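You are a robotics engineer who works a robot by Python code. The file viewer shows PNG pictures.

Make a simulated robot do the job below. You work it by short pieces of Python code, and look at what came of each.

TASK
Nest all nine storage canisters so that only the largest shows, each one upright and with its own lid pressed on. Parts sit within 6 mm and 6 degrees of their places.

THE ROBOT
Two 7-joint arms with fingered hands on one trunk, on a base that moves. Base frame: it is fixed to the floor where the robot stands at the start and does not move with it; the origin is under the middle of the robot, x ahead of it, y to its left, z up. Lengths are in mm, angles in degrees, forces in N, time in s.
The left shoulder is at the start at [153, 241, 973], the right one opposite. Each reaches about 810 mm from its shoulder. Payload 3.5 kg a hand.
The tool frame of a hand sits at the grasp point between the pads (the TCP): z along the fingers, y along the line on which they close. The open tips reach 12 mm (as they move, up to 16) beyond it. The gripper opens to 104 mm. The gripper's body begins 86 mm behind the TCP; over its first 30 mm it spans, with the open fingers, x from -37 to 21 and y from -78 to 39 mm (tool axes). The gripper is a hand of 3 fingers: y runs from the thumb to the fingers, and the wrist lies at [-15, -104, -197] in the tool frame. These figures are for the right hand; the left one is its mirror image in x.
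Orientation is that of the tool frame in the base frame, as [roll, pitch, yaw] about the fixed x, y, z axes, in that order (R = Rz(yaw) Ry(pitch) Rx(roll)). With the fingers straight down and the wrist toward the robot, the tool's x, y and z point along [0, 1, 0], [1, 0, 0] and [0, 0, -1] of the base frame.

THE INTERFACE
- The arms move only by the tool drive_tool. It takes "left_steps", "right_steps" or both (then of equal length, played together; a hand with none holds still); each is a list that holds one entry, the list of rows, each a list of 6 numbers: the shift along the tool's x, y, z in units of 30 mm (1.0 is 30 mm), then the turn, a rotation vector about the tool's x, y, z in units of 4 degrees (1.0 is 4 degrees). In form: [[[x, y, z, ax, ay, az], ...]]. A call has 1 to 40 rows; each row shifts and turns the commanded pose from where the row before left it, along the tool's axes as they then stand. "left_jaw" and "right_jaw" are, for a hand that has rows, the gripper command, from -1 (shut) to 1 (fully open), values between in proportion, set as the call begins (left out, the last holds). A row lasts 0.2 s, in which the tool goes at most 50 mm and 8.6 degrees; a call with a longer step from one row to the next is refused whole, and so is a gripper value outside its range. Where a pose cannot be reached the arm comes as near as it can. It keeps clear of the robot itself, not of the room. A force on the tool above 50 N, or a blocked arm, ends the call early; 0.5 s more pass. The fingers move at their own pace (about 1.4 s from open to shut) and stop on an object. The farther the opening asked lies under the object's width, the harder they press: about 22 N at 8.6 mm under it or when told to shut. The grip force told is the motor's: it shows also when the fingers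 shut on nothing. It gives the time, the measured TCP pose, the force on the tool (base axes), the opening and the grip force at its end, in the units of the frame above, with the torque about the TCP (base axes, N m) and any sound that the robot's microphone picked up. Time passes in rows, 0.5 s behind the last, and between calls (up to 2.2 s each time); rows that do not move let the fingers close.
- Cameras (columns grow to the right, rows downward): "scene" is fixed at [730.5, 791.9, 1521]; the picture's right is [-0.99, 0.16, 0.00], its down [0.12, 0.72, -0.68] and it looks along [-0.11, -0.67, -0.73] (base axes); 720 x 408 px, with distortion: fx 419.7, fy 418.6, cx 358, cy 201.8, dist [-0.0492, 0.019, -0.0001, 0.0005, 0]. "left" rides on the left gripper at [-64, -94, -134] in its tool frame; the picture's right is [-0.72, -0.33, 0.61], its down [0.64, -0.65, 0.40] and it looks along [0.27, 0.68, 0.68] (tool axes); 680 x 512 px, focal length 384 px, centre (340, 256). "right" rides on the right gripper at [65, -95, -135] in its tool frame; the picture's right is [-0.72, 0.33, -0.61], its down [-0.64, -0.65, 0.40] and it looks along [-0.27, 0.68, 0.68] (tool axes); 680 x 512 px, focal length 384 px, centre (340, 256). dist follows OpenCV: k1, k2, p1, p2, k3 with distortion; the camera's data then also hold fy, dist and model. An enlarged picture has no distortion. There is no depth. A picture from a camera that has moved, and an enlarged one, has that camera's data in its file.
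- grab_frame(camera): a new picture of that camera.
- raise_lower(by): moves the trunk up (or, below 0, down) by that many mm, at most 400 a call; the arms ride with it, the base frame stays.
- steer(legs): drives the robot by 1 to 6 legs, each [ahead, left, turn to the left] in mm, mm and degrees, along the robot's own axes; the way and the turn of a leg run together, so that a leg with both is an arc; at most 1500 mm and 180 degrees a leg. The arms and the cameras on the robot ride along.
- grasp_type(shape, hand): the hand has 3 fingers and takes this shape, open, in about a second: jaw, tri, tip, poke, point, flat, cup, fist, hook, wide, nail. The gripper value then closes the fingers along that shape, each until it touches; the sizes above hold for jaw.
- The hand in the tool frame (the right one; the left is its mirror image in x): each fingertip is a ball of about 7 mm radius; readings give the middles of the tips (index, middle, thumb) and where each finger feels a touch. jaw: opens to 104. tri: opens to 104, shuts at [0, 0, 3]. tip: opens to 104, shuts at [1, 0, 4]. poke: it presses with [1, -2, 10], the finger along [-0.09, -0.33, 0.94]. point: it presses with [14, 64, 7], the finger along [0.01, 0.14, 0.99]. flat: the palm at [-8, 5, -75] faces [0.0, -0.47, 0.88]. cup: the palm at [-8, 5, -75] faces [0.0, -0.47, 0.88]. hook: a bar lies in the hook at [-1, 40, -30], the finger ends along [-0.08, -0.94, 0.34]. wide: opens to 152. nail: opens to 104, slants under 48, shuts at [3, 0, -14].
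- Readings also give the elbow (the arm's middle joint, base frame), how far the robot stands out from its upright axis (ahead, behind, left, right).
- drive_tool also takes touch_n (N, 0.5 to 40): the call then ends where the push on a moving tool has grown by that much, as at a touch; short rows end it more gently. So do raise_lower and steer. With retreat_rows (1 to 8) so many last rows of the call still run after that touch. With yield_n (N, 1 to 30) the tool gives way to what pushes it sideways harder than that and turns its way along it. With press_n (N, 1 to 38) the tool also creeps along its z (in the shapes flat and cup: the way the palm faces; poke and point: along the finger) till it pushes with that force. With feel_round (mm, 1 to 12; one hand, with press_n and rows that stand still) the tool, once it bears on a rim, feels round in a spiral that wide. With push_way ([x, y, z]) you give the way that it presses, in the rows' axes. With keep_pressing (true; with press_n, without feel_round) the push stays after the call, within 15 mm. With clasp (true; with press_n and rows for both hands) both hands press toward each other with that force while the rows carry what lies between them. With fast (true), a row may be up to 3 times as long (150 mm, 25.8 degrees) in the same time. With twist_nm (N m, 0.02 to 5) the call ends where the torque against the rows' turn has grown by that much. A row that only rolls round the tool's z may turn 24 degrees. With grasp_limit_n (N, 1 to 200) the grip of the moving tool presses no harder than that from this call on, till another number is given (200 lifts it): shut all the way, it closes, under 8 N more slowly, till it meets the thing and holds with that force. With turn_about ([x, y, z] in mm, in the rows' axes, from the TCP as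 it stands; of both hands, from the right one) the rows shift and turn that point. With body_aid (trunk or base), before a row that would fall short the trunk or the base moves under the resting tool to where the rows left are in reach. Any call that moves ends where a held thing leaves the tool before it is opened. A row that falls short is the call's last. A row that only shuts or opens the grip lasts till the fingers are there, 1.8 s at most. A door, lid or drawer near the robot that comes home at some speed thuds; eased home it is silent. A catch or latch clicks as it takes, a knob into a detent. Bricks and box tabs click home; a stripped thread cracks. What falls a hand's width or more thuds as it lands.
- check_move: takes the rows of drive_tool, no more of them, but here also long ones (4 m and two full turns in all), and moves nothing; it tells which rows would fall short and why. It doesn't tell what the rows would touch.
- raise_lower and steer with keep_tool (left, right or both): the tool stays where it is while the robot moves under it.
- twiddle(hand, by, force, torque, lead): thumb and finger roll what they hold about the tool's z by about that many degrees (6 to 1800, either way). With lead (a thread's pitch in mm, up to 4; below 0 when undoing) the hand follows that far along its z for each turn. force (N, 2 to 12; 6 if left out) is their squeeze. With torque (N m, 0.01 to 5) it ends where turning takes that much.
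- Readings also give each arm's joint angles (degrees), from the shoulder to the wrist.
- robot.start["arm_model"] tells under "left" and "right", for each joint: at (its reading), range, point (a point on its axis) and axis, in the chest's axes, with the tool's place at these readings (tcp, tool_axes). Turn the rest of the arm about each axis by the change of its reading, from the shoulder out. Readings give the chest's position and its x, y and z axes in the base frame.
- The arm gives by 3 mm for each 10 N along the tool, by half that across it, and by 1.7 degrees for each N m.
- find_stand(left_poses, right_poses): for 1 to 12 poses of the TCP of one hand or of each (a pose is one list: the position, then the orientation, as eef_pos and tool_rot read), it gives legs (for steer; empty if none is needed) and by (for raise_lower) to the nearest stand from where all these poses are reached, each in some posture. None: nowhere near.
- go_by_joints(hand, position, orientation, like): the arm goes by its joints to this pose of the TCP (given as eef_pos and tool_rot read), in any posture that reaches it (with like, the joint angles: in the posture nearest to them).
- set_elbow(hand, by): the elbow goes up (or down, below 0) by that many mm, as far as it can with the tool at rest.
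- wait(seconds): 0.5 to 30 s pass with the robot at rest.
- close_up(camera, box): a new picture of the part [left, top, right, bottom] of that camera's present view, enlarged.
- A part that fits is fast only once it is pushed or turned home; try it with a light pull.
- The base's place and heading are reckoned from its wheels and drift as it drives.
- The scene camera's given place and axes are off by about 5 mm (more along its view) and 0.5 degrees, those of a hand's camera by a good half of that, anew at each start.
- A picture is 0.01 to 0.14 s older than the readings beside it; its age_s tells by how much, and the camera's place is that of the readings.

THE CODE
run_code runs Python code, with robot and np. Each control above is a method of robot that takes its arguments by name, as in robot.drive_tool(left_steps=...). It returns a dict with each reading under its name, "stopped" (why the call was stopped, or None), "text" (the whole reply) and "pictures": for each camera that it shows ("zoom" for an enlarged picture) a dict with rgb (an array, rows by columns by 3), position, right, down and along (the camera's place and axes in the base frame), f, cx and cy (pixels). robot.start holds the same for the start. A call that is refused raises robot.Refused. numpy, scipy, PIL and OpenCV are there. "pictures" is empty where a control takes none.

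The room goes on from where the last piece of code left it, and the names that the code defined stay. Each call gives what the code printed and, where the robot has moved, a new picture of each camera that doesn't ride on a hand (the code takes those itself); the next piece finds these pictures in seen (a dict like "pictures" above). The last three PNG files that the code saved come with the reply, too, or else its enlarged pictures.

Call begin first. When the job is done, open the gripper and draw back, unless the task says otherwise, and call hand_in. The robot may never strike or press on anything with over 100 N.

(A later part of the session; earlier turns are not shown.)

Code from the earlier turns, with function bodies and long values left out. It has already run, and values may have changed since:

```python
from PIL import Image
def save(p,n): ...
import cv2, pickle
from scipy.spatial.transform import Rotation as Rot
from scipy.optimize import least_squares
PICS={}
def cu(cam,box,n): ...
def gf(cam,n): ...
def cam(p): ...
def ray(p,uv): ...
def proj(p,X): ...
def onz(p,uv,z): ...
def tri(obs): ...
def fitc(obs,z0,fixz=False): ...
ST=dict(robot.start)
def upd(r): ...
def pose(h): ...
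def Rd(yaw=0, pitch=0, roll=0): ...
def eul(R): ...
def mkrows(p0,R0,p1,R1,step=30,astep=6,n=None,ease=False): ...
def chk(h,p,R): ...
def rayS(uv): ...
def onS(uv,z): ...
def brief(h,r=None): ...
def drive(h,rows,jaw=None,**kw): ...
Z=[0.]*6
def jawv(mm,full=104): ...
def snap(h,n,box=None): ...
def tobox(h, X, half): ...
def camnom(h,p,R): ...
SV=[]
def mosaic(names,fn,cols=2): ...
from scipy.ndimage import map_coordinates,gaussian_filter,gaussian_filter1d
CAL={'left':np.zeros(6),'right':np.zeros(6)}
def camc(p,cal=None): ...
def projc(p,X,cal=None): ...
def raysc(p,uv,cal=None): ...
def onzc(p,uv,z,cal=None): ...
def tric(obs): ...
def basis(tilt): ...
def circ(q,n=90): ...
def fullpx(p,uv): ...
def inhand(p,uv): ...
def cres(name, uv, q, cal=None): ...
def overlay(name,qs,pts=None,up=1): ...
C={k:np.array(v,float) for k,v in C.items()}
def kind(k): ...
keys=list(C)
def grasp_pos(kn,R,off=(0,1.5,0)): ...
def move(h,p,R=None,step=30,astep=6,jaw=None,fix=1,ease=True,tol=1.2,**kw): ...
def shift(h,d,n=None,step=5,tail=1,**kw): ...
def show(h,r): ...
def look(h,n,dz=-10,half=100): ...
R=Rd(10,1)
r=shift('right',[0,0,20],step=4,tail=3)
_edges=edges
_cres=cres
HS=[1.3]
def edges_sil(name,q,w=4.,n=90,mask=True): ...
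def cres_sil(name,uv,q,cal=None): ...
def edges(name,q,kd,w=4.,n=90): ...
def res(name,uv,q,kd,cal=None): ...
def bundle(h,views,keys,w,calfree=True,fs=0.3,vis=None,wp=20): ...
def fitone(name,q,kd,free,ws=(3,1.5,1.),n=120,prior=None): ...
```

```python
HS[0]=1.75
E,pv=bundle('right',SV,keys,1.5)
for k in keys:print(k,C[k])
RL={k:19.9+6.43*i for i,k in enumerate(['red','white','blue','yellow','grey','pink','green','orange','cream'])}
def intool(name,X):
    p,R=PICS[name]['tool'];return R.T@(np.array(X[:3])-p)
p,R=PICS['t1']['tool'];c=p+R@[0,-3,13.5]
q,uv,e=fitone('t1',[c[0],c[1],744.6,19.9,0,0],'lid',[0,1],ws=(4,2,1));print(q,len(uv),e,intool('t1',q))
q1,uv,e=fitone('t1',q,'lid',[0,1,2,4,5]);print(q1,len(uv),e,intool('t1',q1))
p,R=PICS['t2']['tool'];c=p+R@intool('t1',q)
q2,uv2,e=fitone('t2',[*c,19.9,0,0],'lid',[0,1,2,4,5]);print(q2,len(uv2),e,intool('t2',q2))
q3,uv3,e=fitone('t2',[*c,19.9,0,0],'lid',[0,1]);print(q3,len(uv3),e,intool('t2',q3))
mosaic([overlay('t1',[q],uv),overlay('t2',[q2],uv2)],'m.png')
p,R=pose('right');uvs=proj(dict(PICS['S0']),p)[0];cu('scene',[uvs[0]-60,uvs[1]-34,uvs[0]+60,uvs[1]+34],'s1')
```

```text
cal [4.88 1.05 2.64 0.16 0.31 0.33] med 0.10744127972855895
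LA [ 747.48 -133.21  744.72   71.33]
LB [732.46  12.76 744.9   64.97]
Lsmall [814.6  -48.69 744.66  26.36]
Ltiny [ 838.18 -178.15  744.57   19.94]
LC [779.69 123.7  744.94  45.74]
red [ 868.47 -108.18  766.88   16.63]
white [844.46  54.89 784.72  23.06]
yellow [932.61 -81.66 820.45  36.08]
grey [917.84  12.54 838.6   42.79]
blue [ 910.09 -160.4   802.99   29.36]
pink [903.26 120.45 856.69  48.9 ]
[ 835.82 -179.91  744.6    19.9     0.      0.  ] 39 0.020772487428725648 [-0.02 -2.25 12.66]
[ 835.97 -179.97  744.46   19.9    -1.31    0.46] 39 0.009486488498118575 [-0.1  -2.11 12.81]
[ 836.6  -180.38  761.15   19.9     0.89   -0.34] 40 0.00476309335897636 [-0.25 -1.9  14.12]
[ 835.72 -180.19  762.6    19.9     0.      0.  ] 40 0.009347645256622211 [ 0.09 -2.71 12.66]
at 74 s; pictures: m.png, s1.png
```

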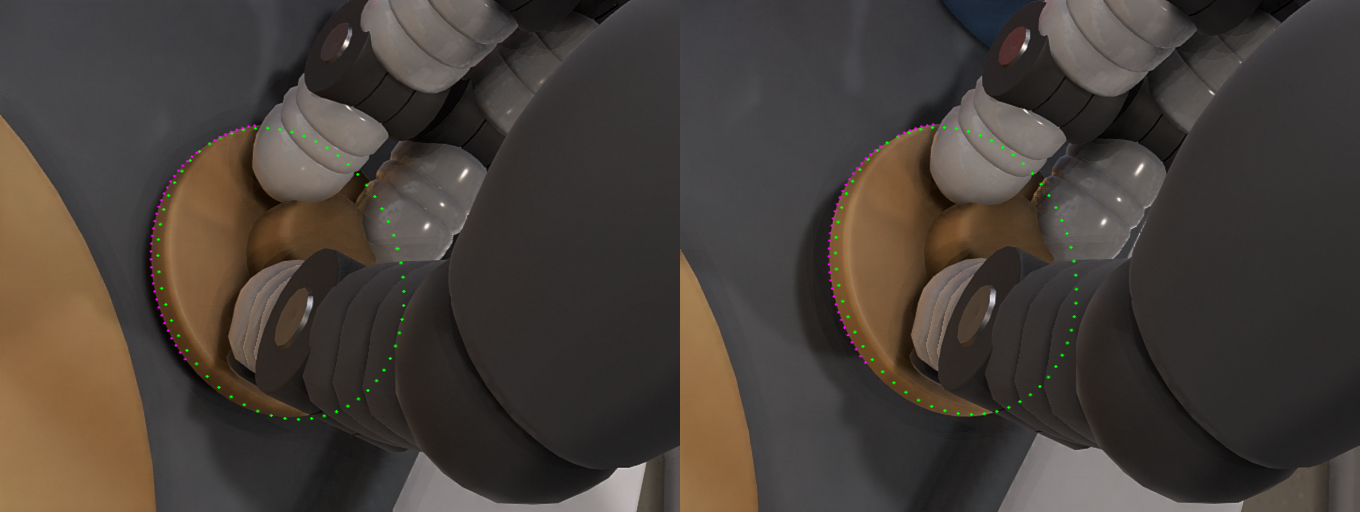

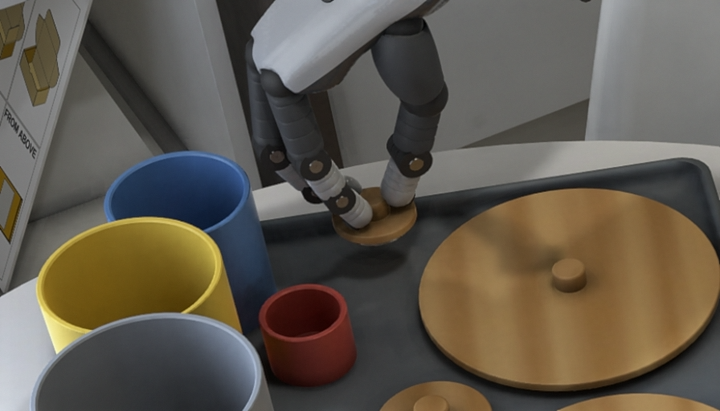

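```python
PICS['s1']['hand']='scene';CAL['scene']=np.zeros(6)
_inhand=inhand
def inhand(p,uv):
    return np.zeros(len(uv),bool) if p.get('hand')=='scene' else _inhand(p,uv)
def scu(n,box):
    p=cu('scene',box,n);p['hand']='scene';return p
scu('sa',[195,115,345,215]);scu('sb',[190,170,390,290])
obs=[('s1',(568,270),[747.5,-133.2,754.6]),('s1',(307,311),C['red'][:3]),('s1',(177,193),C['blue'][:3]),('s1',(131,275),C['yellow'][:3])]
s=least_squares(lambda c:np.r_[np.concatenate([projc(n,np.array(X),c)[0]-uv for n,uv,X in obs])/2,c/np.array([5,5,8,.5,.5,.5])],np.zeros(6));CAL['scene']=s.x;print(s.x,s.fun)
ks=['LA','LB','Lsmall','LC','red','white','yellow','grey','blue','pink']
for w in(3,1.5,1.5):
    E=[(v,k,edges(v,C[k],kind(k),w)) for v in('s1','sa','sb') for k in ks];E=[e for e in E if len(e[2])>15]
    s=least_squares(lambda c:np.r_[np.concatenate([res(v,uv,C[k],kind(k),c) for v,k,uv in E]),c/np.array([5,5,8,.5,.5,.5])*.5],CAL['scene'],loss='cauchy',f_scale=.4);CAL['scene']=s.x;print(s.x,np.median(abs(s.fun)))
mosaic([overlay('sa',[C[k] for k in ks]),overlay('sb',[C[k] for k in ks])],'m.png')
for nm,a,b in[('idx DIP',(342,202),(333,45)),('thumb IP',(416,163),(297,314))]:
    X,e=tric([('s1',a),('t2',b)]);print(nm,intool('t2',X),e)
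p,R=pose('right')
for nm,uv,xx in[('idx PIP',(316,166),17),('outer',(297,170),12),('mid PIP',(275,157),-2),('mid outer',(255,155),-10),('mid knuckle',(250,70),-10),('idx knuckle',(256,65),15),('thumb base out',(443,70),0),('thumb base out2',(447,100),0)]:
    o,d=raysc('s1',uv);o=R.T@(o-p);d=R.T@d[0];print(nm,o+d*(xx-o[0])/d[0])
for y in(70,80,90,100,110):print(y,chk('right',[868.5,-108,800],Rd(y,1))['text'].split('\n')[0][:200])
```

```text
[-6.31  2.14  9.06  0.33 -0.15 -0.79] [-1.31 -1.21 -3.32  1.35  7.31 -1.38 -2.77  1.2  -1.26  0.43  1.13  0.65 -0.3  -1.57]
[-2.42 -2.88  6.51  0.46  0.01 -0.17] 0.1712017254498674
[-2.37 -3.17  6.4   0.47  0.01 -0.15] 0.14711919019985079
[-2.27 -3.18  6.4   0.47  0.02 -0.15] 0.15067340146743474
idx DIP [ 17.7   12.32 -11.51] [0.02 0.02]
thumb IP [  8.92 -25.23 -18.37] [0.13 0.13]
idx PIP [ 17.    20.59 -33.9 ]
outer [ 12.    29.06 -30.01]
mid PIP [ -2.    36.93 -29.11]
mid outer [-10.    45.3  -26.45]
mid knuckle [-10.    39.13 -72.58]
idx knuckle [ 15.    37.   -91.79]
thumb base out [  0.   -45.26 -60.34]
thumb base out2 [  0.   -44.97 -43.6 ]
70 every row is in reach
80 right hand would fall short: row 10 (row 10: the arm is stretched; short by 7.0 mm and 6.0 degrees; the last pose is in reach with the trunk moved by -50.0 mm; with body_aid the robot looks for a plac
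90 right hand would fall short: row 9, 10 (row 9: the arm is stretched; short by 7.0 mm and 7.0 degrees; no clear posture reaches the last pose from here; it does with the base 100.0 mm ahead and 0.0 to 
100 right hand would fall short: row 8, 9, 10 (row 8: the arm is stretched; short by 6.0 mm and 5.0 degrees; no clear posture reaches the last pose from here; it does with the base 100.0 mm ahead and 0.0 
110 right hand would fall short: row 8, 9, 10 (row 8: the arm is stretched; short by 11.0 mm and 12.0 degrees; no clear posture reaches the last pose from here; it does with the base 200.0 mm ahead and 0.
at 74 s; pictures: scene, sa.png, sb.png, m.png
```

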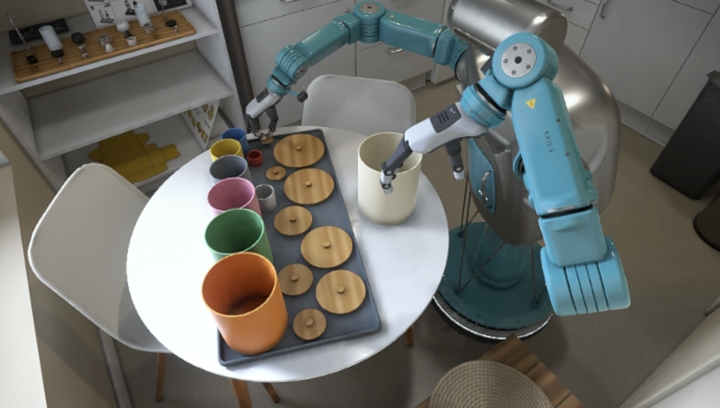

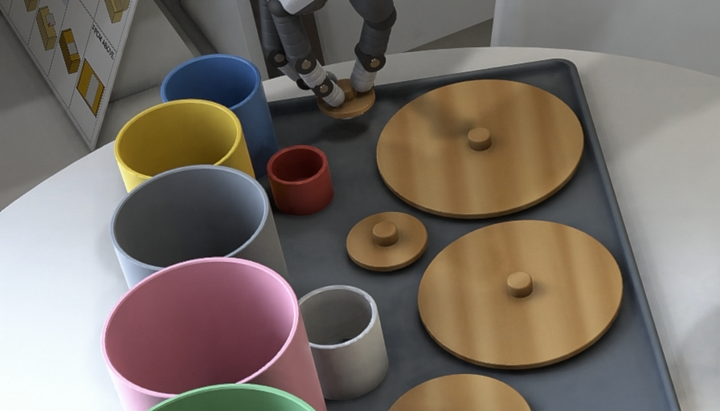

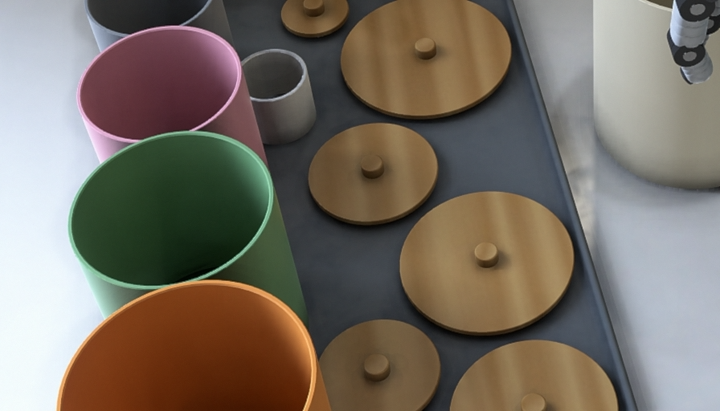

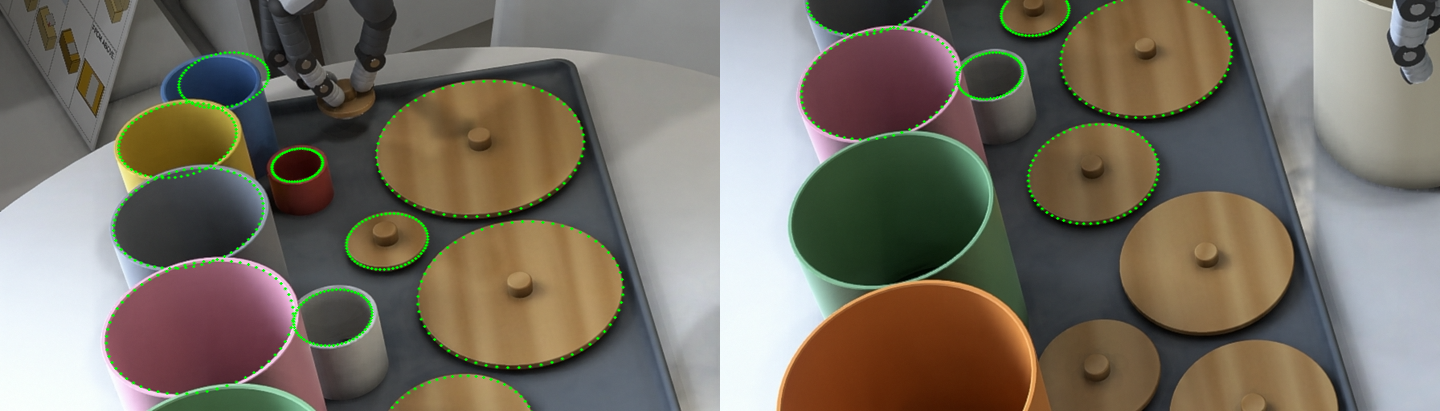

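```python
q,uv,e=fitone('s1',C['blue']+[9,0,0,0],'rim',[0,1]);print('blue',q,e);C['blue']=q
HSPH=np.array([(9,16,4,7.5),(9,21,-11,9),(10,26,-22,9),(10,31,-32,10),(11,30,-52,11),(12,28,-75,13),(-8.5,16,4,7.5),(-9,27,-8,9),(-10,35,-18,9),(-10,42,-28,10),(-10,37,-50,11),(-10,30,-72,13),
 (0,-18,3,7.5),(0,-27,-18,10),(0,-30,-32,12),(0,-32,-45,15),(0,-30,-65,19),(-5,-5,-95,38),(-8,-42,-110,38),(-12,-75,-155,42),(-15,-104,-197,50),(65,-95,-135,32)],float)
C['green']=np.array([886,243,874.7,55.6]);C['orange']=np.array([871,373,892.7,62]);C['cream']=np.array([543,104,907,68.4])
ORDER=['red','white','blue','yellow','grey','pink','green','orange','cream']
GONE=set()
def clear(h,p,R,skip=(),sph=None):
    S=(HSPH if sph is None else sph).copy()
    if h=='left':S[:,0]*=-1
    P=np.array(p)+S[:,:3]@R.T;out={}
    for k in ORDER:
        if k in GONE or k in skip:continue
        dr=np.maximum(0,np.linalg.norm(P[:,:2]-C[k][:2],axis=1)-RL[k]);dz=np.maximum(0,P[:,2]-C[k][2])
        d=np.hypot(dr,dz)-S[:,3]
        if d.min()<25:out[k]=round(float(d.min()),1)
    return out
print('as picked',clear('right',[837,-178.6,757.5],Rd(10,1)))
for y in(-110,-100,-90,-80,-70,60,70):
    R=Rd(y,1);p=np.array([868.5,-108.2,769])-R@[0,-2.6,12.7]
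    print(y,clear('right',p,R,['red']),chk('right',p+[0,0,10],R)['text'].split('\n')[0][:150])
im=np.asarray(PICS['s1']['rgb']).astype('uint8').copy();p,R=pose('right');o,Rc=camc('s1')
for s_ in HSPH:
    X=p+R@s_[:3];u=projc('s1',X)[0];cv2.circle(im,(int(u[0]),int(u[1])),int(s_[3]*PICS['s1']['f']/((X-o)@Rc[2])),(0,255,0),1)
Image.fromarray(im).save('m.png')
```

```text
blue [ 918.43 -156.64  802.99   29.36] 0.03497941309110476
as picked {'blue': 3.2}
-110 {'blue': 11.8, 'yellow': 0.6} right hand would fall short: row 8, 9, 10 (row 8: the arm is stretched; short by 4.0 mm and 4.0 degrees; no clear posture reaches the last pose from h
-100 {'blue': 7.1, 'yellow': 5.5} right hand would fall short: row 9, 10 (row 9: the arm is stretched; short by 7.0 mm and 8.0 degrees; no clear posture reaches the last pose from here
-90 {'blue': 3.2, 'yellow': 10.7} right hand would fall short: row 10 (row 10: the arm is stretched; short by 9.0 mm and 11.0 degrees; no clear posture reaches the last pose from here;
-80 {'blue': 0.2, 'yellow': 15.8} right hand would fall short: row 10 (row 10: the arm is stretched; short by 4.0 mm and 3.0 degrees; the last pose is in reach with the trunk moved by 
-70 {'blue': -1.5, 'yellow': 17.3} every row is in reach
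60 {'yellow': -10.0} every row is in reach
70 {'blue': 20.4, 'yellow': -7.9} every row is in reach
at 74 s; pictures: scene, m.png
```

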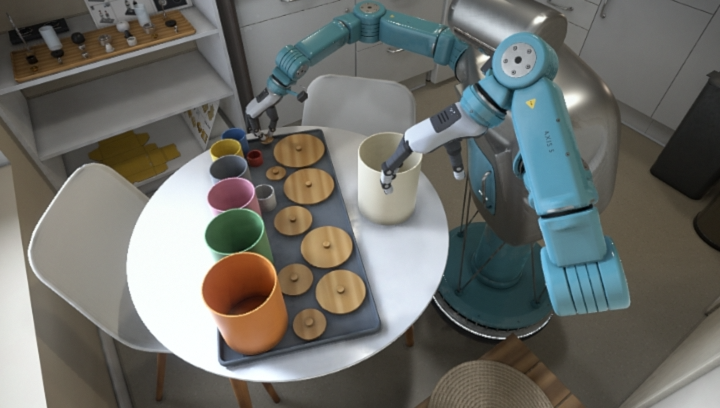

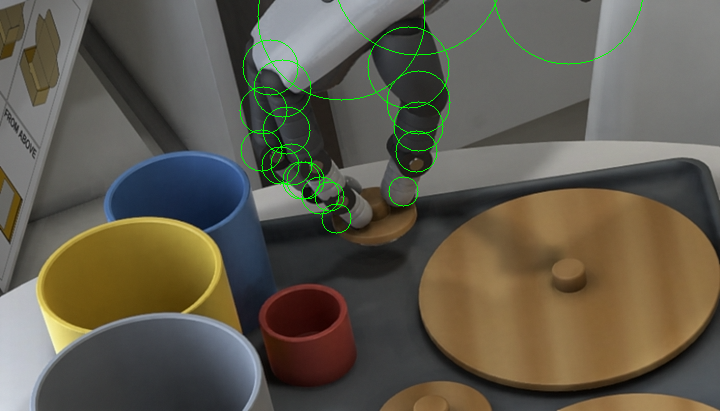

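```python
off=np.array([0,-2.6,12.7]);R=Rd(-15,1);p=np.array([833,-180,744.6])-R@off
print(clear('right',p,R))
move('right',p+[0,0,15],R,step=5,astep=3)
move('right',p+[0,0,3],R,step=4)
r=drive('right',[Z]*8,press_n=2);show('right',r)
r=drive('right',[Z]*4,jawv(19));show('right',r)
shift('right',[0,0,25],step=6);look('right','t1',dz=-30)
q,uv,e=fitone('t1',[833,-180,744.6,19.9],'lid',[0,1]);print(q,e);C['Ltiny']=q
shift('right',[-20,0,70],step=20)
C['LD']=np.array([710,213,744.7,58.5]);C['LE']=np.array([786,289,744.7,39.2]);C['LF']=np.array([694,334,744.7,52]);C['LG']=np.array([765,397,744.7,32.8])
def lidgap(xy,r,skip=()):
    return min([np.linalg.norm(np.array(xy)-C[k][:2])-r-(C[k][3] if k[0]=='L' else RL[k]) for k in C if k not in skip and k not in GONE])
for k,xs,ys,zt in(('red',range(820,870,3),range(-130,-70,3),769),('white',range(800,860,3),range(-10,70,3),772)):
    best=[]
    for x in xs:
        for y in ys:
            if lidgap((x,y),RL[k],[k])<5:continue
            for yw in(-30,-15,0,15,30,45,60):
                R=Rd(yw,1);c=clear('right',np.array([x,y,zt])-R@off,R,[k]);best.append((min(list(c.values())+[25]),x,y,yw))
    best.sort(reverse=True);print(k,best[:8],[b for b in best if b[3]==0][:3])
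```

```text
{'blue': 13.0}
t: 80.7
right_eef_pos: [836.5, -180.4, 757.7]
right_tool_rot: [179.4, 0.2, 74.9]
right_contact_force: [0.0, 0.5, 1.3]
right_mean force: [-0.18, 0.01, 1.12]
right_ft_torque: [0.0, -0.04, 0.0]
right_opening: 5.2
right_gripper_force: 11.6
right_fingertips: [[9.3, 5.6, 3.7], [-9.2, 7.1, 3.1], [0.6, -15.0, 2.4]]
right_touch: [[6.5, 2.4, 3.7], [-4.8, 4.2, 5.7], [-0.8, -10.5, 4.0]]
t: 82.9
right_eef_pos: [835.1, -179.6, 755.3]
right_tool_rot: [179.4, 0.1, 74.9]
right_contact_force: [-0.3, -0.1, 0.0]
right_mean force: [0.06, 0.05, 1.32]
right_ft_torque: [0.0, 0.01, -0.01]
right_opening: 18.0
right_gripper_force: 3.9
right_fingertips: [[8.2, 16.0, 3.7], [-8.9, 12.0, 2.4], [0.8, -11.8, 1.3]]
right_touch: [[5.4, 11.0, 3.4], [-4.1, 7.3, 3.3], [1.1, -3.9, 2.8]]
[ 838.35 -177.71  744.6    19.9 ] 0.05281458765619482
red [(17.2, 838, -97, 60), (16.5, 838, -100, 60), (15.2, 841, -94, 60), (14.3, 841, -97, 60), (14.0, 838, -97, -30), (13.6, 841, -100, 60), (13.5, 844, -91, 60), (12.9, 841, -103, 60)] [(9.6, 841, -106, 0), (9.2, 841, -109, 0), (8.9, 838, -100, 0)]
white [(14.8, 830, 23, 60), (13.2, 830, 20, 60), (12.8, 830, 26, 60), (12.4, 827, 32, 45), (12.3, 833, 23, 60), (11.7, 830, 17, 60), (11.1, 833, 26, 60), (10.8, 824, 44, 30)] [(7.0, 821, 56, 0), (5.8, 824, 59, 0), (5.5, 821, 53, 0)]
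at 85 s; pictures: scene, t1.png
```

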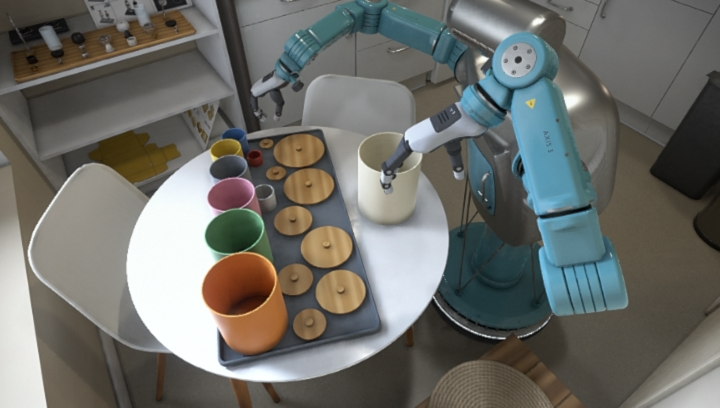

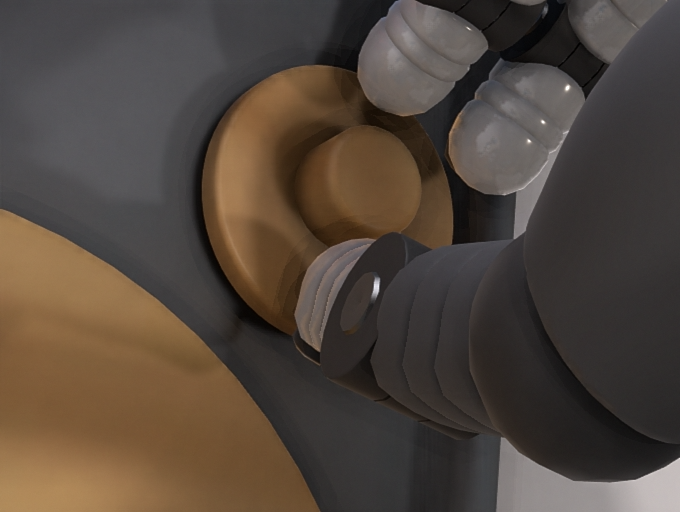

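```python
r=upd(robot.grasp_type(shape='poke',hand='right'));show('right',r)
R=Rd(-10,20);tipo=np.array(ST['right_fingertips'][0])
move('right',np.array([862,-107,830])-R@tipo,R,step=15);brief('right')
snap('right','t1');scu('s1',[205,95,325,185])
```

```text
t: 86.8
right_eef_pos: [815.1, -180.8, 832.7]
right_tool_rot: [179.4, 0.1, 74.9]
right_contact_force: [-0.2, -1.3, -0.1]
right_ft_torque: [-0.01, -0.04, 0.02]
right_opening: 0.0
right_gripper_force: 0.1
right_fingertips: [[1.2, 11.7, 6.1], [-9.1, -2.3, -42.4], [37.2, 40.0, -31.5]]
right pos [ 848.7 -105.6  830.6] rot [160.1  -0.1  79.9] F [-0.4, -0.5, -0.6] T [-0.04, 0.0, 0.02] open 0.0 gf 0.0 elb [530.6, -327.3, 1008.3] stopped None
at 89 s; pictures: scene, t1.png, s1.png
```

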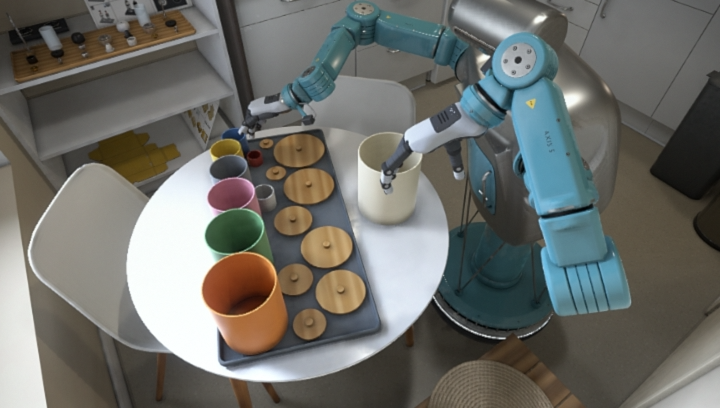

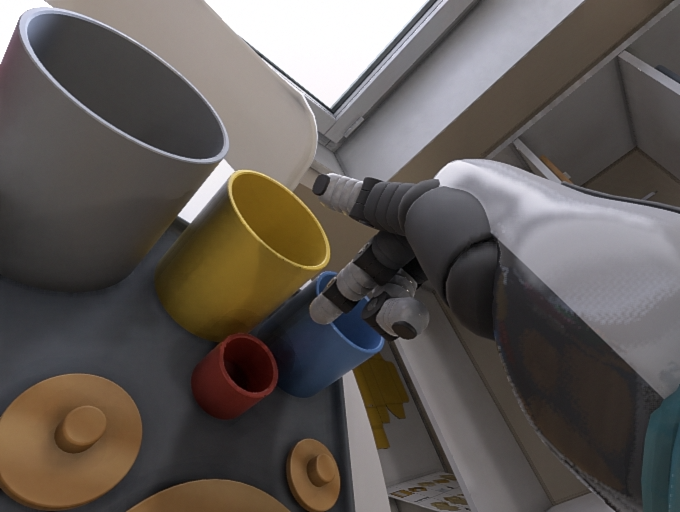

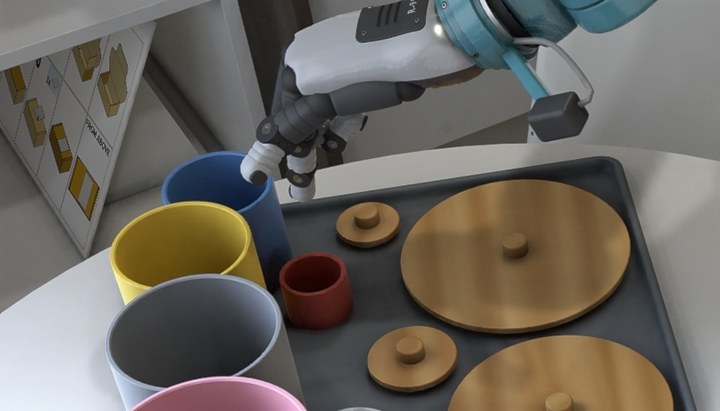

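```python
r=drive('right',[Z]*6,-1);print(ST['right_fingertips'])
R=Rd(15,20);tipo=np.array(ST['right_fingertips'][0])
move('right',np.array([864,-107,790])-R@tipo,R,step=10);brief('right');print(ST['right_fingertips'])
snap('right','t1');scu('s1',[205,95,325,185])
```

```text
[[0.1, 14.3, 6.2], [-9.2, -3.8, -47.2], [35.7, 38.7, -29.9]]
right pos [ 849.3 -111.9  791.5] rot [159.9   0.1 105.3] F [0.8, 0.8, -0.1] T [0.0, 0.0, 0.02] open 0.0 gf 0.0 elb [504.6, -373.6, 990.3] stopped None
[[0.1, 14.3, 6.2], [-9.2, -3.8, -47.2], [35.7, 38.7, -29.9]]
at 93 s; pictures: scene, t1.png, s1.png
```

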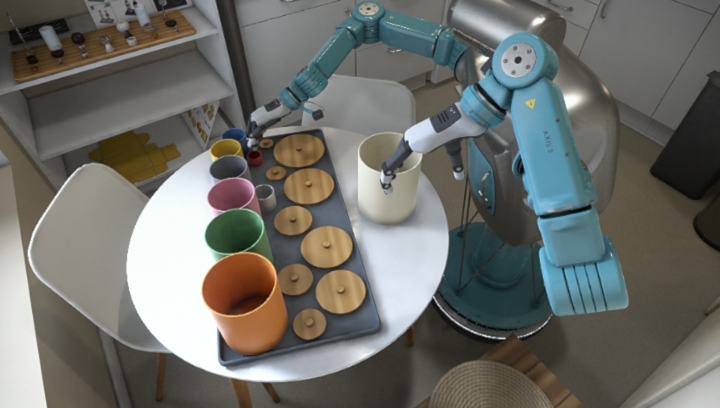

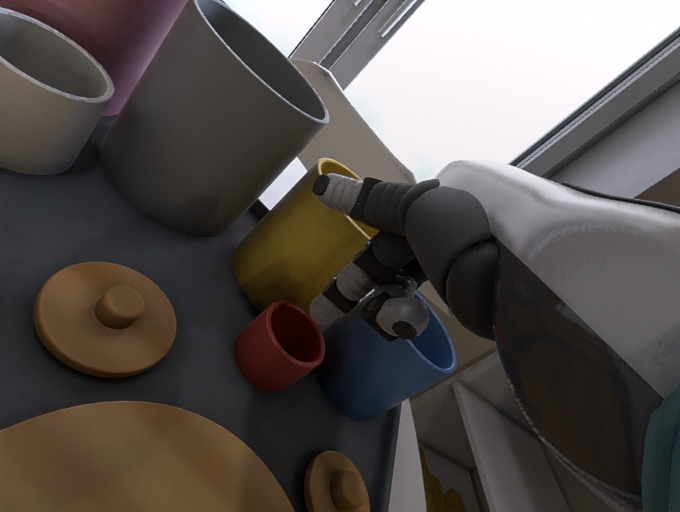

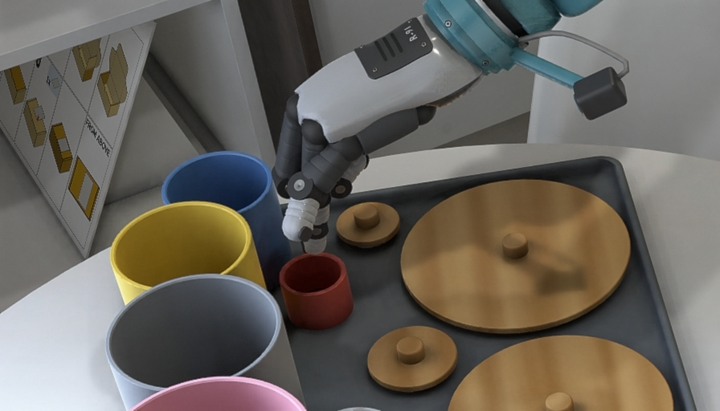

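```python
r=shift('right',[0,0,-36],step=4,touch_n=3);print(r['stopped']);brief('right')
if not r['stopped']:
    p,R=pose('right');d=np.array([830,-94,754])-(p+R@tipo);d[2]=0
    r=shift('right',d,step=3,touch_n=4);print(r['stopped']);brief('right')
    shift('right',[4,-1.5,0],step=4);shift('right',[0,0,55],step=10)
snap('right','t1');scu('s1',[205,115,325,225])
q,uv,e=fitone('t1',[838,-97,*C['red'][2:]],'rim',[0,1],ws=(5,2,1));print(q,len(uv),e)
```

```text
None
right pos [ 848.6 -110.8  755.3] rot [159.9   0.1 105.3] F [-0.2, 0.4, 0.2] T [0.02, 0.0, 0.03] open 0.0 gf 0.2 elb [505.5, -371.3, 966.3] stopped None
None
right pos [815.4 -97.3 754.2] rot [159.8   0.  105.2] F [1.2, -0.5, -0.6] T [0.04, 0.02, -0.04] open 0.0 gf 0.1 elb [500.4, -375.8, 963.4] stopped None
[835.13 -96.47 766.88  16.63] 81 0.016236988562076206
at 102 s; pictures: scene, t1.png, s1.png
```

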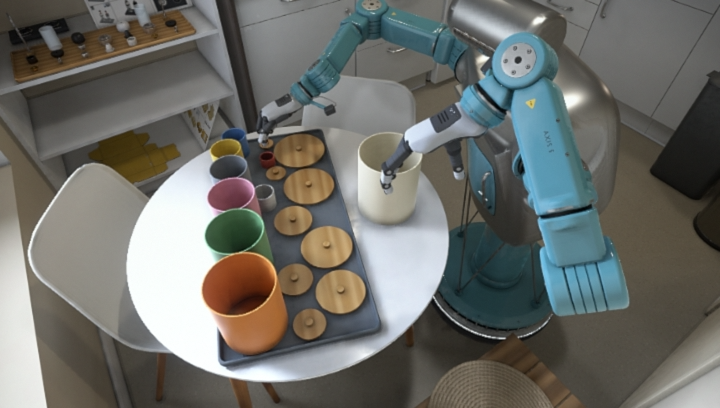

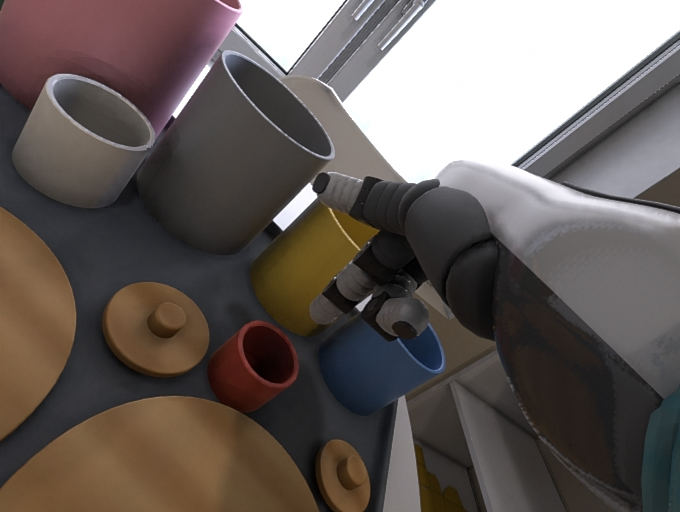

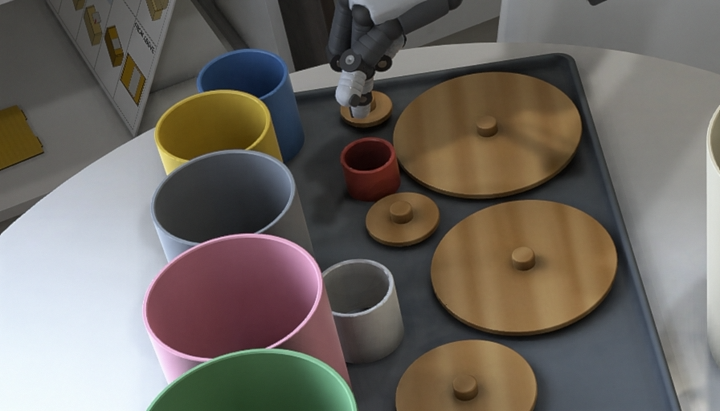

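```python
C['red']=q
R=Rd(25,20)
move('right',np.array([825,-60,850])-R@tipo,R,step=15,fix=0)
move('right',np.array([840,47,830])-R@tipo,R,step=15);brief('right')
r=shift('right',[0,0,-66],step=5,touch_n=3);print(r['stopped']);brief('right')
scu('s2',[205,115,425,245])
if not r['stopped']:
    p,R=pose('right');d=np.array([823.5,9.5,754])-(p+R@tipo);d[2]=0
    r=shift('right',d,step=3,touch_n=4);print(r['stopped']);brief('right')
    shift('right',[2,5,0],step=4);shift('right',[0,0,60],step=10);shift('right',[-15,-30,20],step=10)
snap('right','t1');scu('s1',[205,115,325,225])
q,uv,e=fitone('t1',[829,21,*C['white'][2:]],'rim',[0,1],ws=(5,2,1));print(q,len(uv),e)
```

```text
right pos [825.4  39.8 832. ] rot [159.7   0.  115.1] F [0.2, 0.5, 0.3] T [-0.02, -0.06, 0.01] open 0.0 gf 0.0 elb [548.4, -287.8, 1011.0] stopped None
None
right pos [825.4  41.6 766.5] rot [159.7   0.  115.1] F [0.0, -0.2, -0.3] T [0.03, 0.04, -0.01] open 0.0 gf 0.1 elb [555.1, -282.9, 971.7] stopped None
None
right pos [810.3   3.3 766.2] rot [159.7   0.  115.1] F [0.6, 0.5, -0.1] T [-0.01, -0.01, 0.01] open 0.0 gf 0.0 elb [536.5, -323.3, 969.5] stopped None
[826.39  23.19 784.72  23.06] 120 0.12644548831771063
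at 120 s; pictures: scene, s2.png, t1.png, s1.png
```

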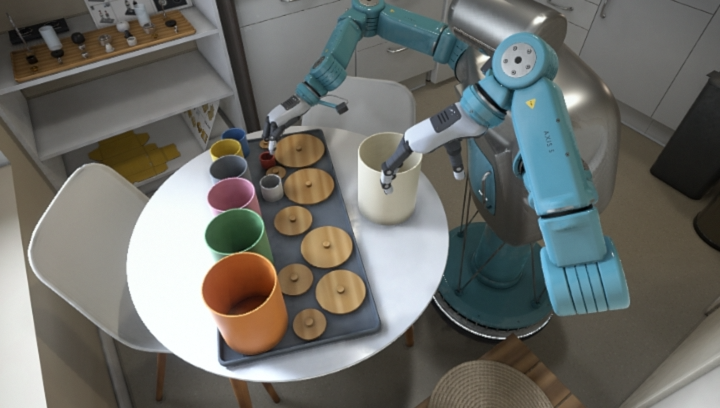

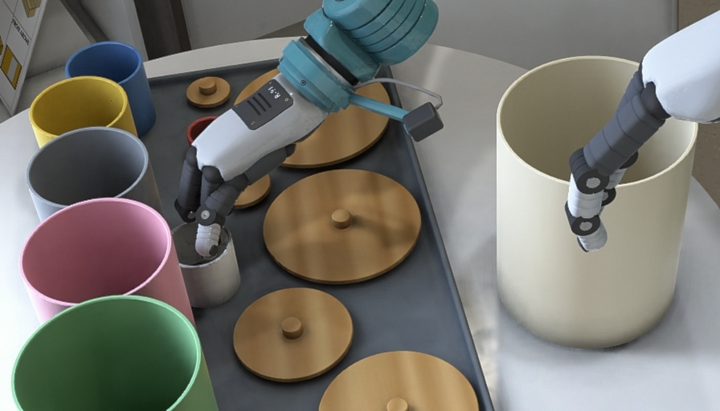

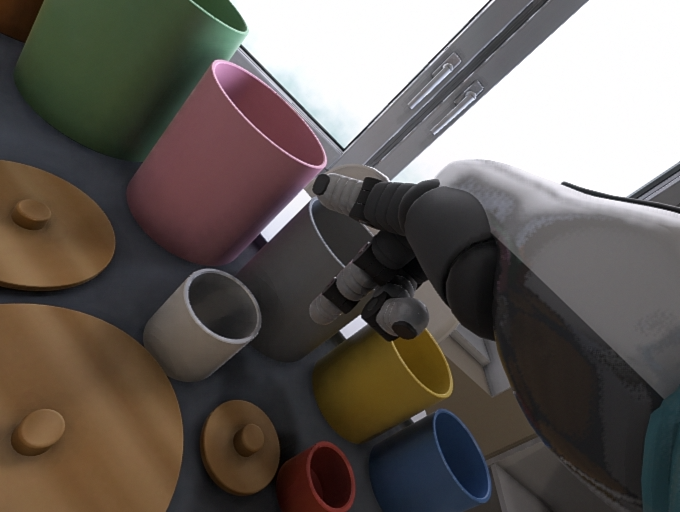

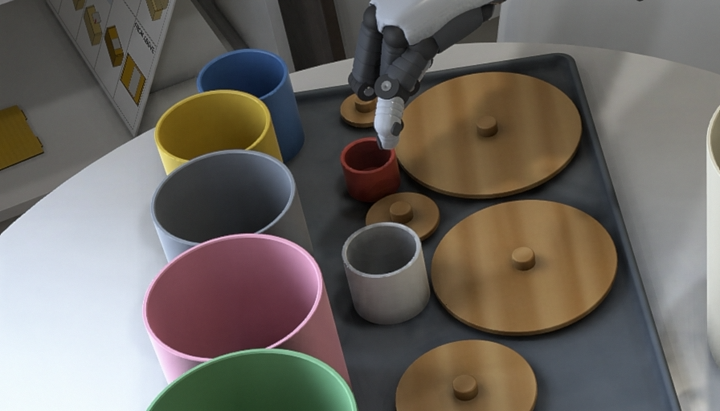

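```python
C['white']=q
move('right',[760,-90,910],Rd(0,0),step=20,fix=0)
upd(robot.grasp_type(shape='tri',hand='right'));drive('right',[Z]*6,jawv(19))
V=[]
for i,(p,y,pi) in enumerate([((790,-90,880),0,-10),((800,-170,870),10,-10),((810,-170,850),-25,0)]):
    move('right',p,Rd(y,pi),fix=0);drive('right',[Z]*2);snap('right',f'Rc{i}');V.append(f'Rc{i}')
ks=['LA','LB','Lsmall','Ltiny','red','white','yellow','grey','blue']
def refit(h,V,ks,ws=(3,1.5)):
    for k in ks:
        q=C[k].copy()
        for w in ws:
            E=[(v,edges(v,q,kind(k),w)) for v in V];E=[e for e in E if len(e[1])>=20]
            if not E:break
            s=least_squares(lambda x:np.concatenate([res(v,uv,np.r_[x,q[2:]],kind(k)) for v,uv in E]),q[:2],loss='cauchy',f_scale=.3);q[:2]=s.x
        print(k,q,'moved',q[:2]-C[k][:2],[len(e[1]) for e in E],round(np.median(abs(s.fun)),2) if E else None)
        if E:C[k]=q
refit('right',V,ks)
mosaic([overlay(v,[C[k] for k in ks]) for v in V],'m.png')
for y in(-40,-30,-20,0,30,45,60):
    R=Rd(y,1);print(y,[clear('right',np.r_[C[k][:2],z]-R@off,R,[k]) for k,z in(('Ltiny',744.6),('red',769),('white',772),('Lsmall',744.6))])
```

```text
LA [ 748.6  -133.97  744.72   71.33] moved [ 1.12 -0.76] [33, 63, 37] 0.2
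LB [732.88  13.38 744.9   64.97] moved [0.42 0.62] [48] 0.05
Lsmall [815.17 -48.17 744.66  26.36] moved [0.57 0.52] [90, 63, 20] 0.16
Ltiny [ 837.91 -178.7   744.6    19.9 ] moved [-0.44 -0.99] [76, 90] 0.2
red [835.53 -96.14 766.88  16.63] moved [0.41 0.33] [88, 88, 83] 0.52
white [826.16  23.09 784.72  23.06] moved [-0.23 -0.1 ] [89, 55] 0.31
yellow [933.61 -82.46 820.45  36.08] moved [ 1.01 -0.8 ] [41, 90, 90] 0.51
grey [918.59  13.08 838.6   42.79] moved [0.75 0.54] [90, 28] 0.21
blue [ 918.26 -157.79  802.99   29.36] moved [-0.17 -1.15] [34, 90] 0.15
-40 [{'blue': 16.2}, {'blue': 19.4, 'yellow': 22.6}, {'grey': 4.7}, {'red': -6.3, 'white': 24.2}]
-30 [{'blue': 12.1}, {'blue': 16.9, 'yellow': 18.9}, {'grey': 3.2}, {'red': -3.3}]
-20 [{'blue': 8.6}, {'blue': 16.7, 'yellow': 16.5}, {'grey': 0.9}, {'red': 0.9}]
0 [{'blue': 5.1}, {'blue': 22.7, 'yellow': 10.0}, {'grey': -7.1}, {'red': 11.1}]
30 [{'blue': -4.6}, {'yellow': 5.9}, {'grey': -1.0}, {'red': 22.4, 'white': 12.1, 'grey': 21.5}]
45 [{'blue': -0.4}, {'yellow': 11.7}, {'grey': 8.5, 'pink': 21.1}, {'red': 19.8, 'white': 5.8, 'grey': 19.6}]
60 [{'blue': 8.4}, {'yellow': 21.0}, {'grey': 18.4, 'pink': 17.4}, {'red': 13.6, 'white': 2.7, 'grey': 22.5}]
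at 137 s; pictures: scene, Rc1.png, Rc2.png, m.png
```

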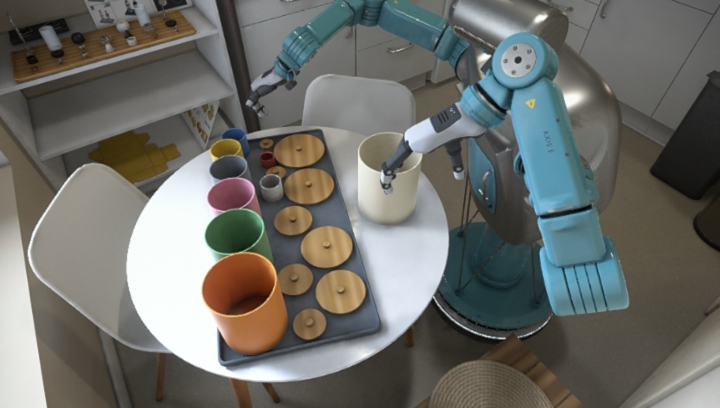

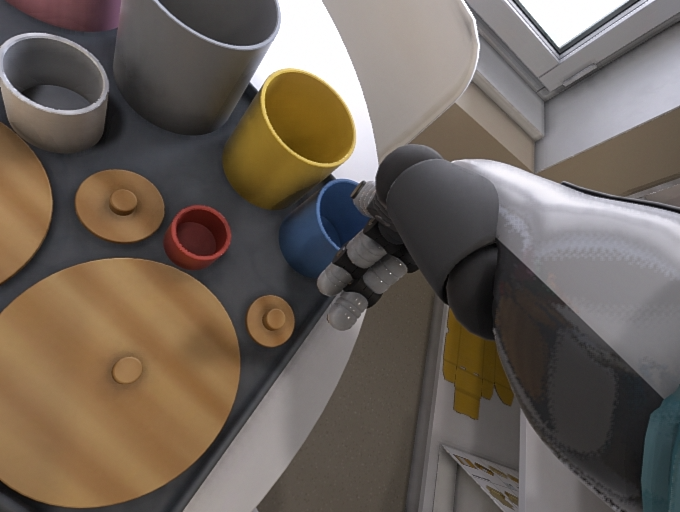

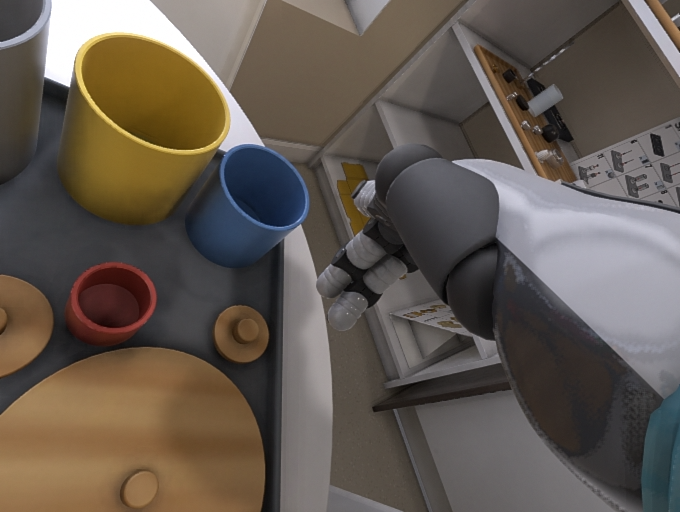

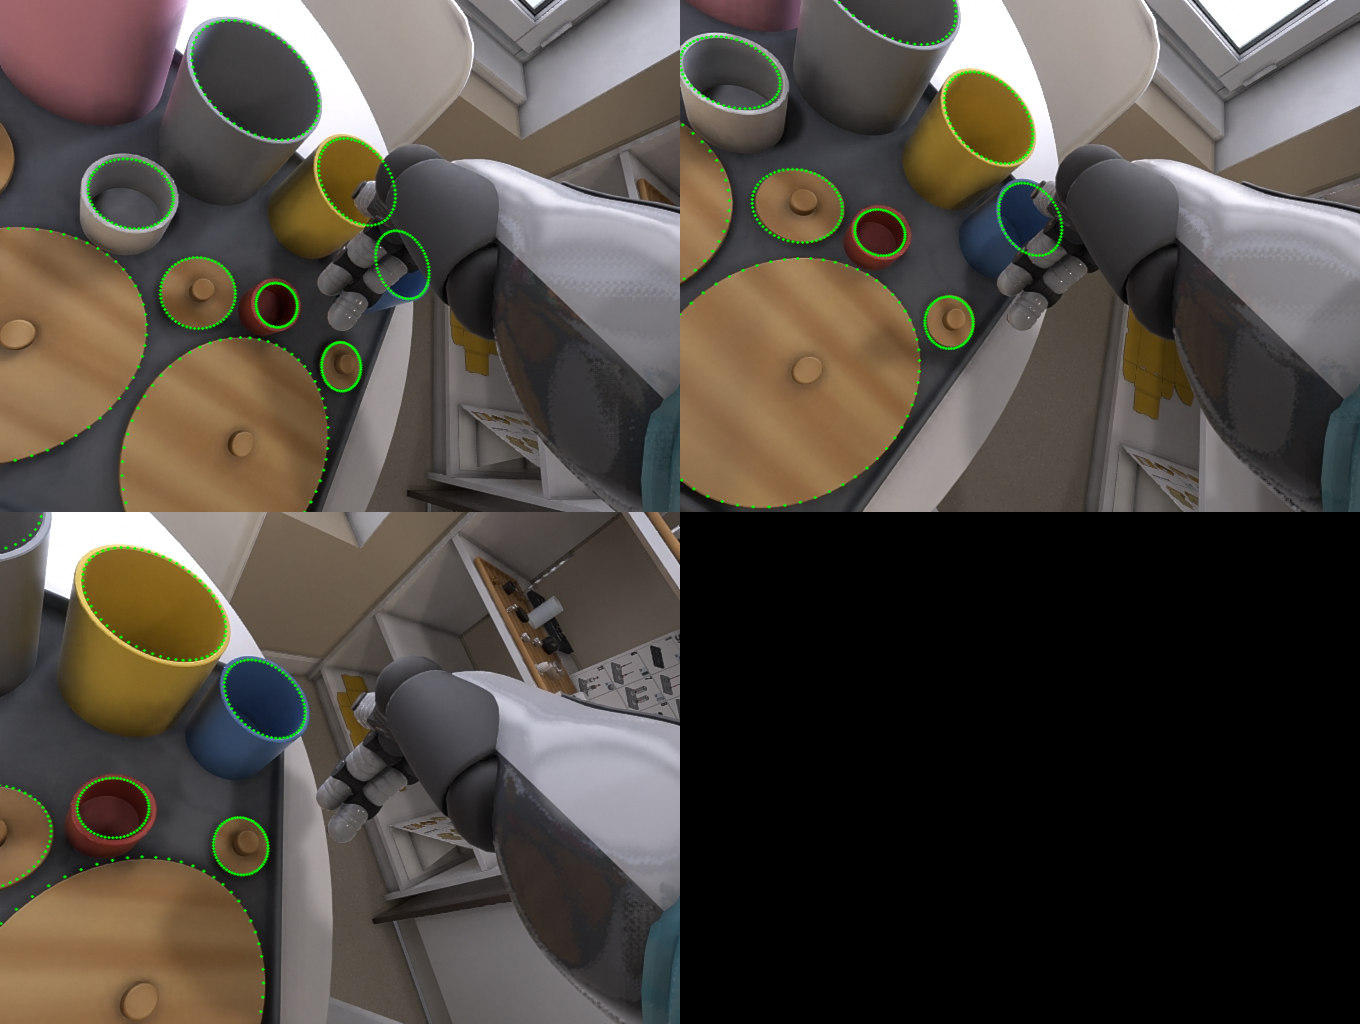

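```python
print(ST['right_fingertips'],ST['right_opening'],ST['right_gripper_force'],ST.get('right_shape'))
move('right',[740,-150,930],Rd(0,0),step=20,fix=0)
r=drive('right',[Z]*12,1);print(ST['right_fingertips'],ST['right_opening'],ST['right_gripper_force'])
snap('right','t1')
```

```text
[[3.2, 27.4, 4.6], [-8.7, 15.6, 4.3], [21.8, 46.0, -36.8]] 8.5 0.0 tri
[[-0.9, 60.2, 0.0], [-10.3, 58.7, 4.5], [12.8, 45.3, -42.2]] 43.5 0.1
at 150 s; pictures: scene, t1.png
```

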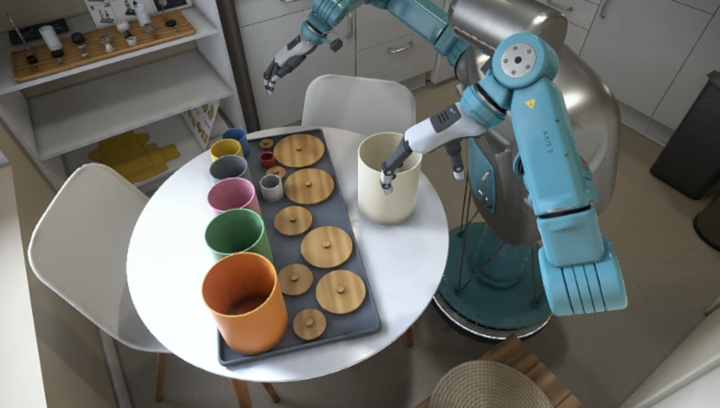

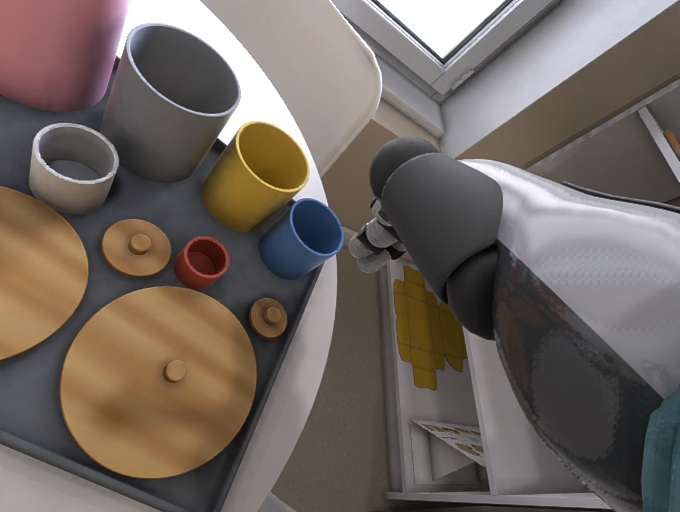

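```python
for sh in('flat',):
    upd(robot.grasp_type(shape=sh,hand='right'));upd(robot.wait(seconds=1));print(sh,ST['right_fingertips'])
upd(robot.grasp_type(shape='tri',hand='right'));upd(robot.wait(seconds=1));print(ST['right_fingertips'],ST['right_opening'])
snap('right','t1')
```

```text
flat [[10.6, 94.6, -22.1], [-10.1, 105.5, -20.3], [40.7, 55.9, -46.7]]
[[9.1, 58.8, 3.2], [-8.3, 59.8, 3.8], [1.0, -59.1, 2.9]] 101.5
at 156 s; pictures: scene, t1.png
```

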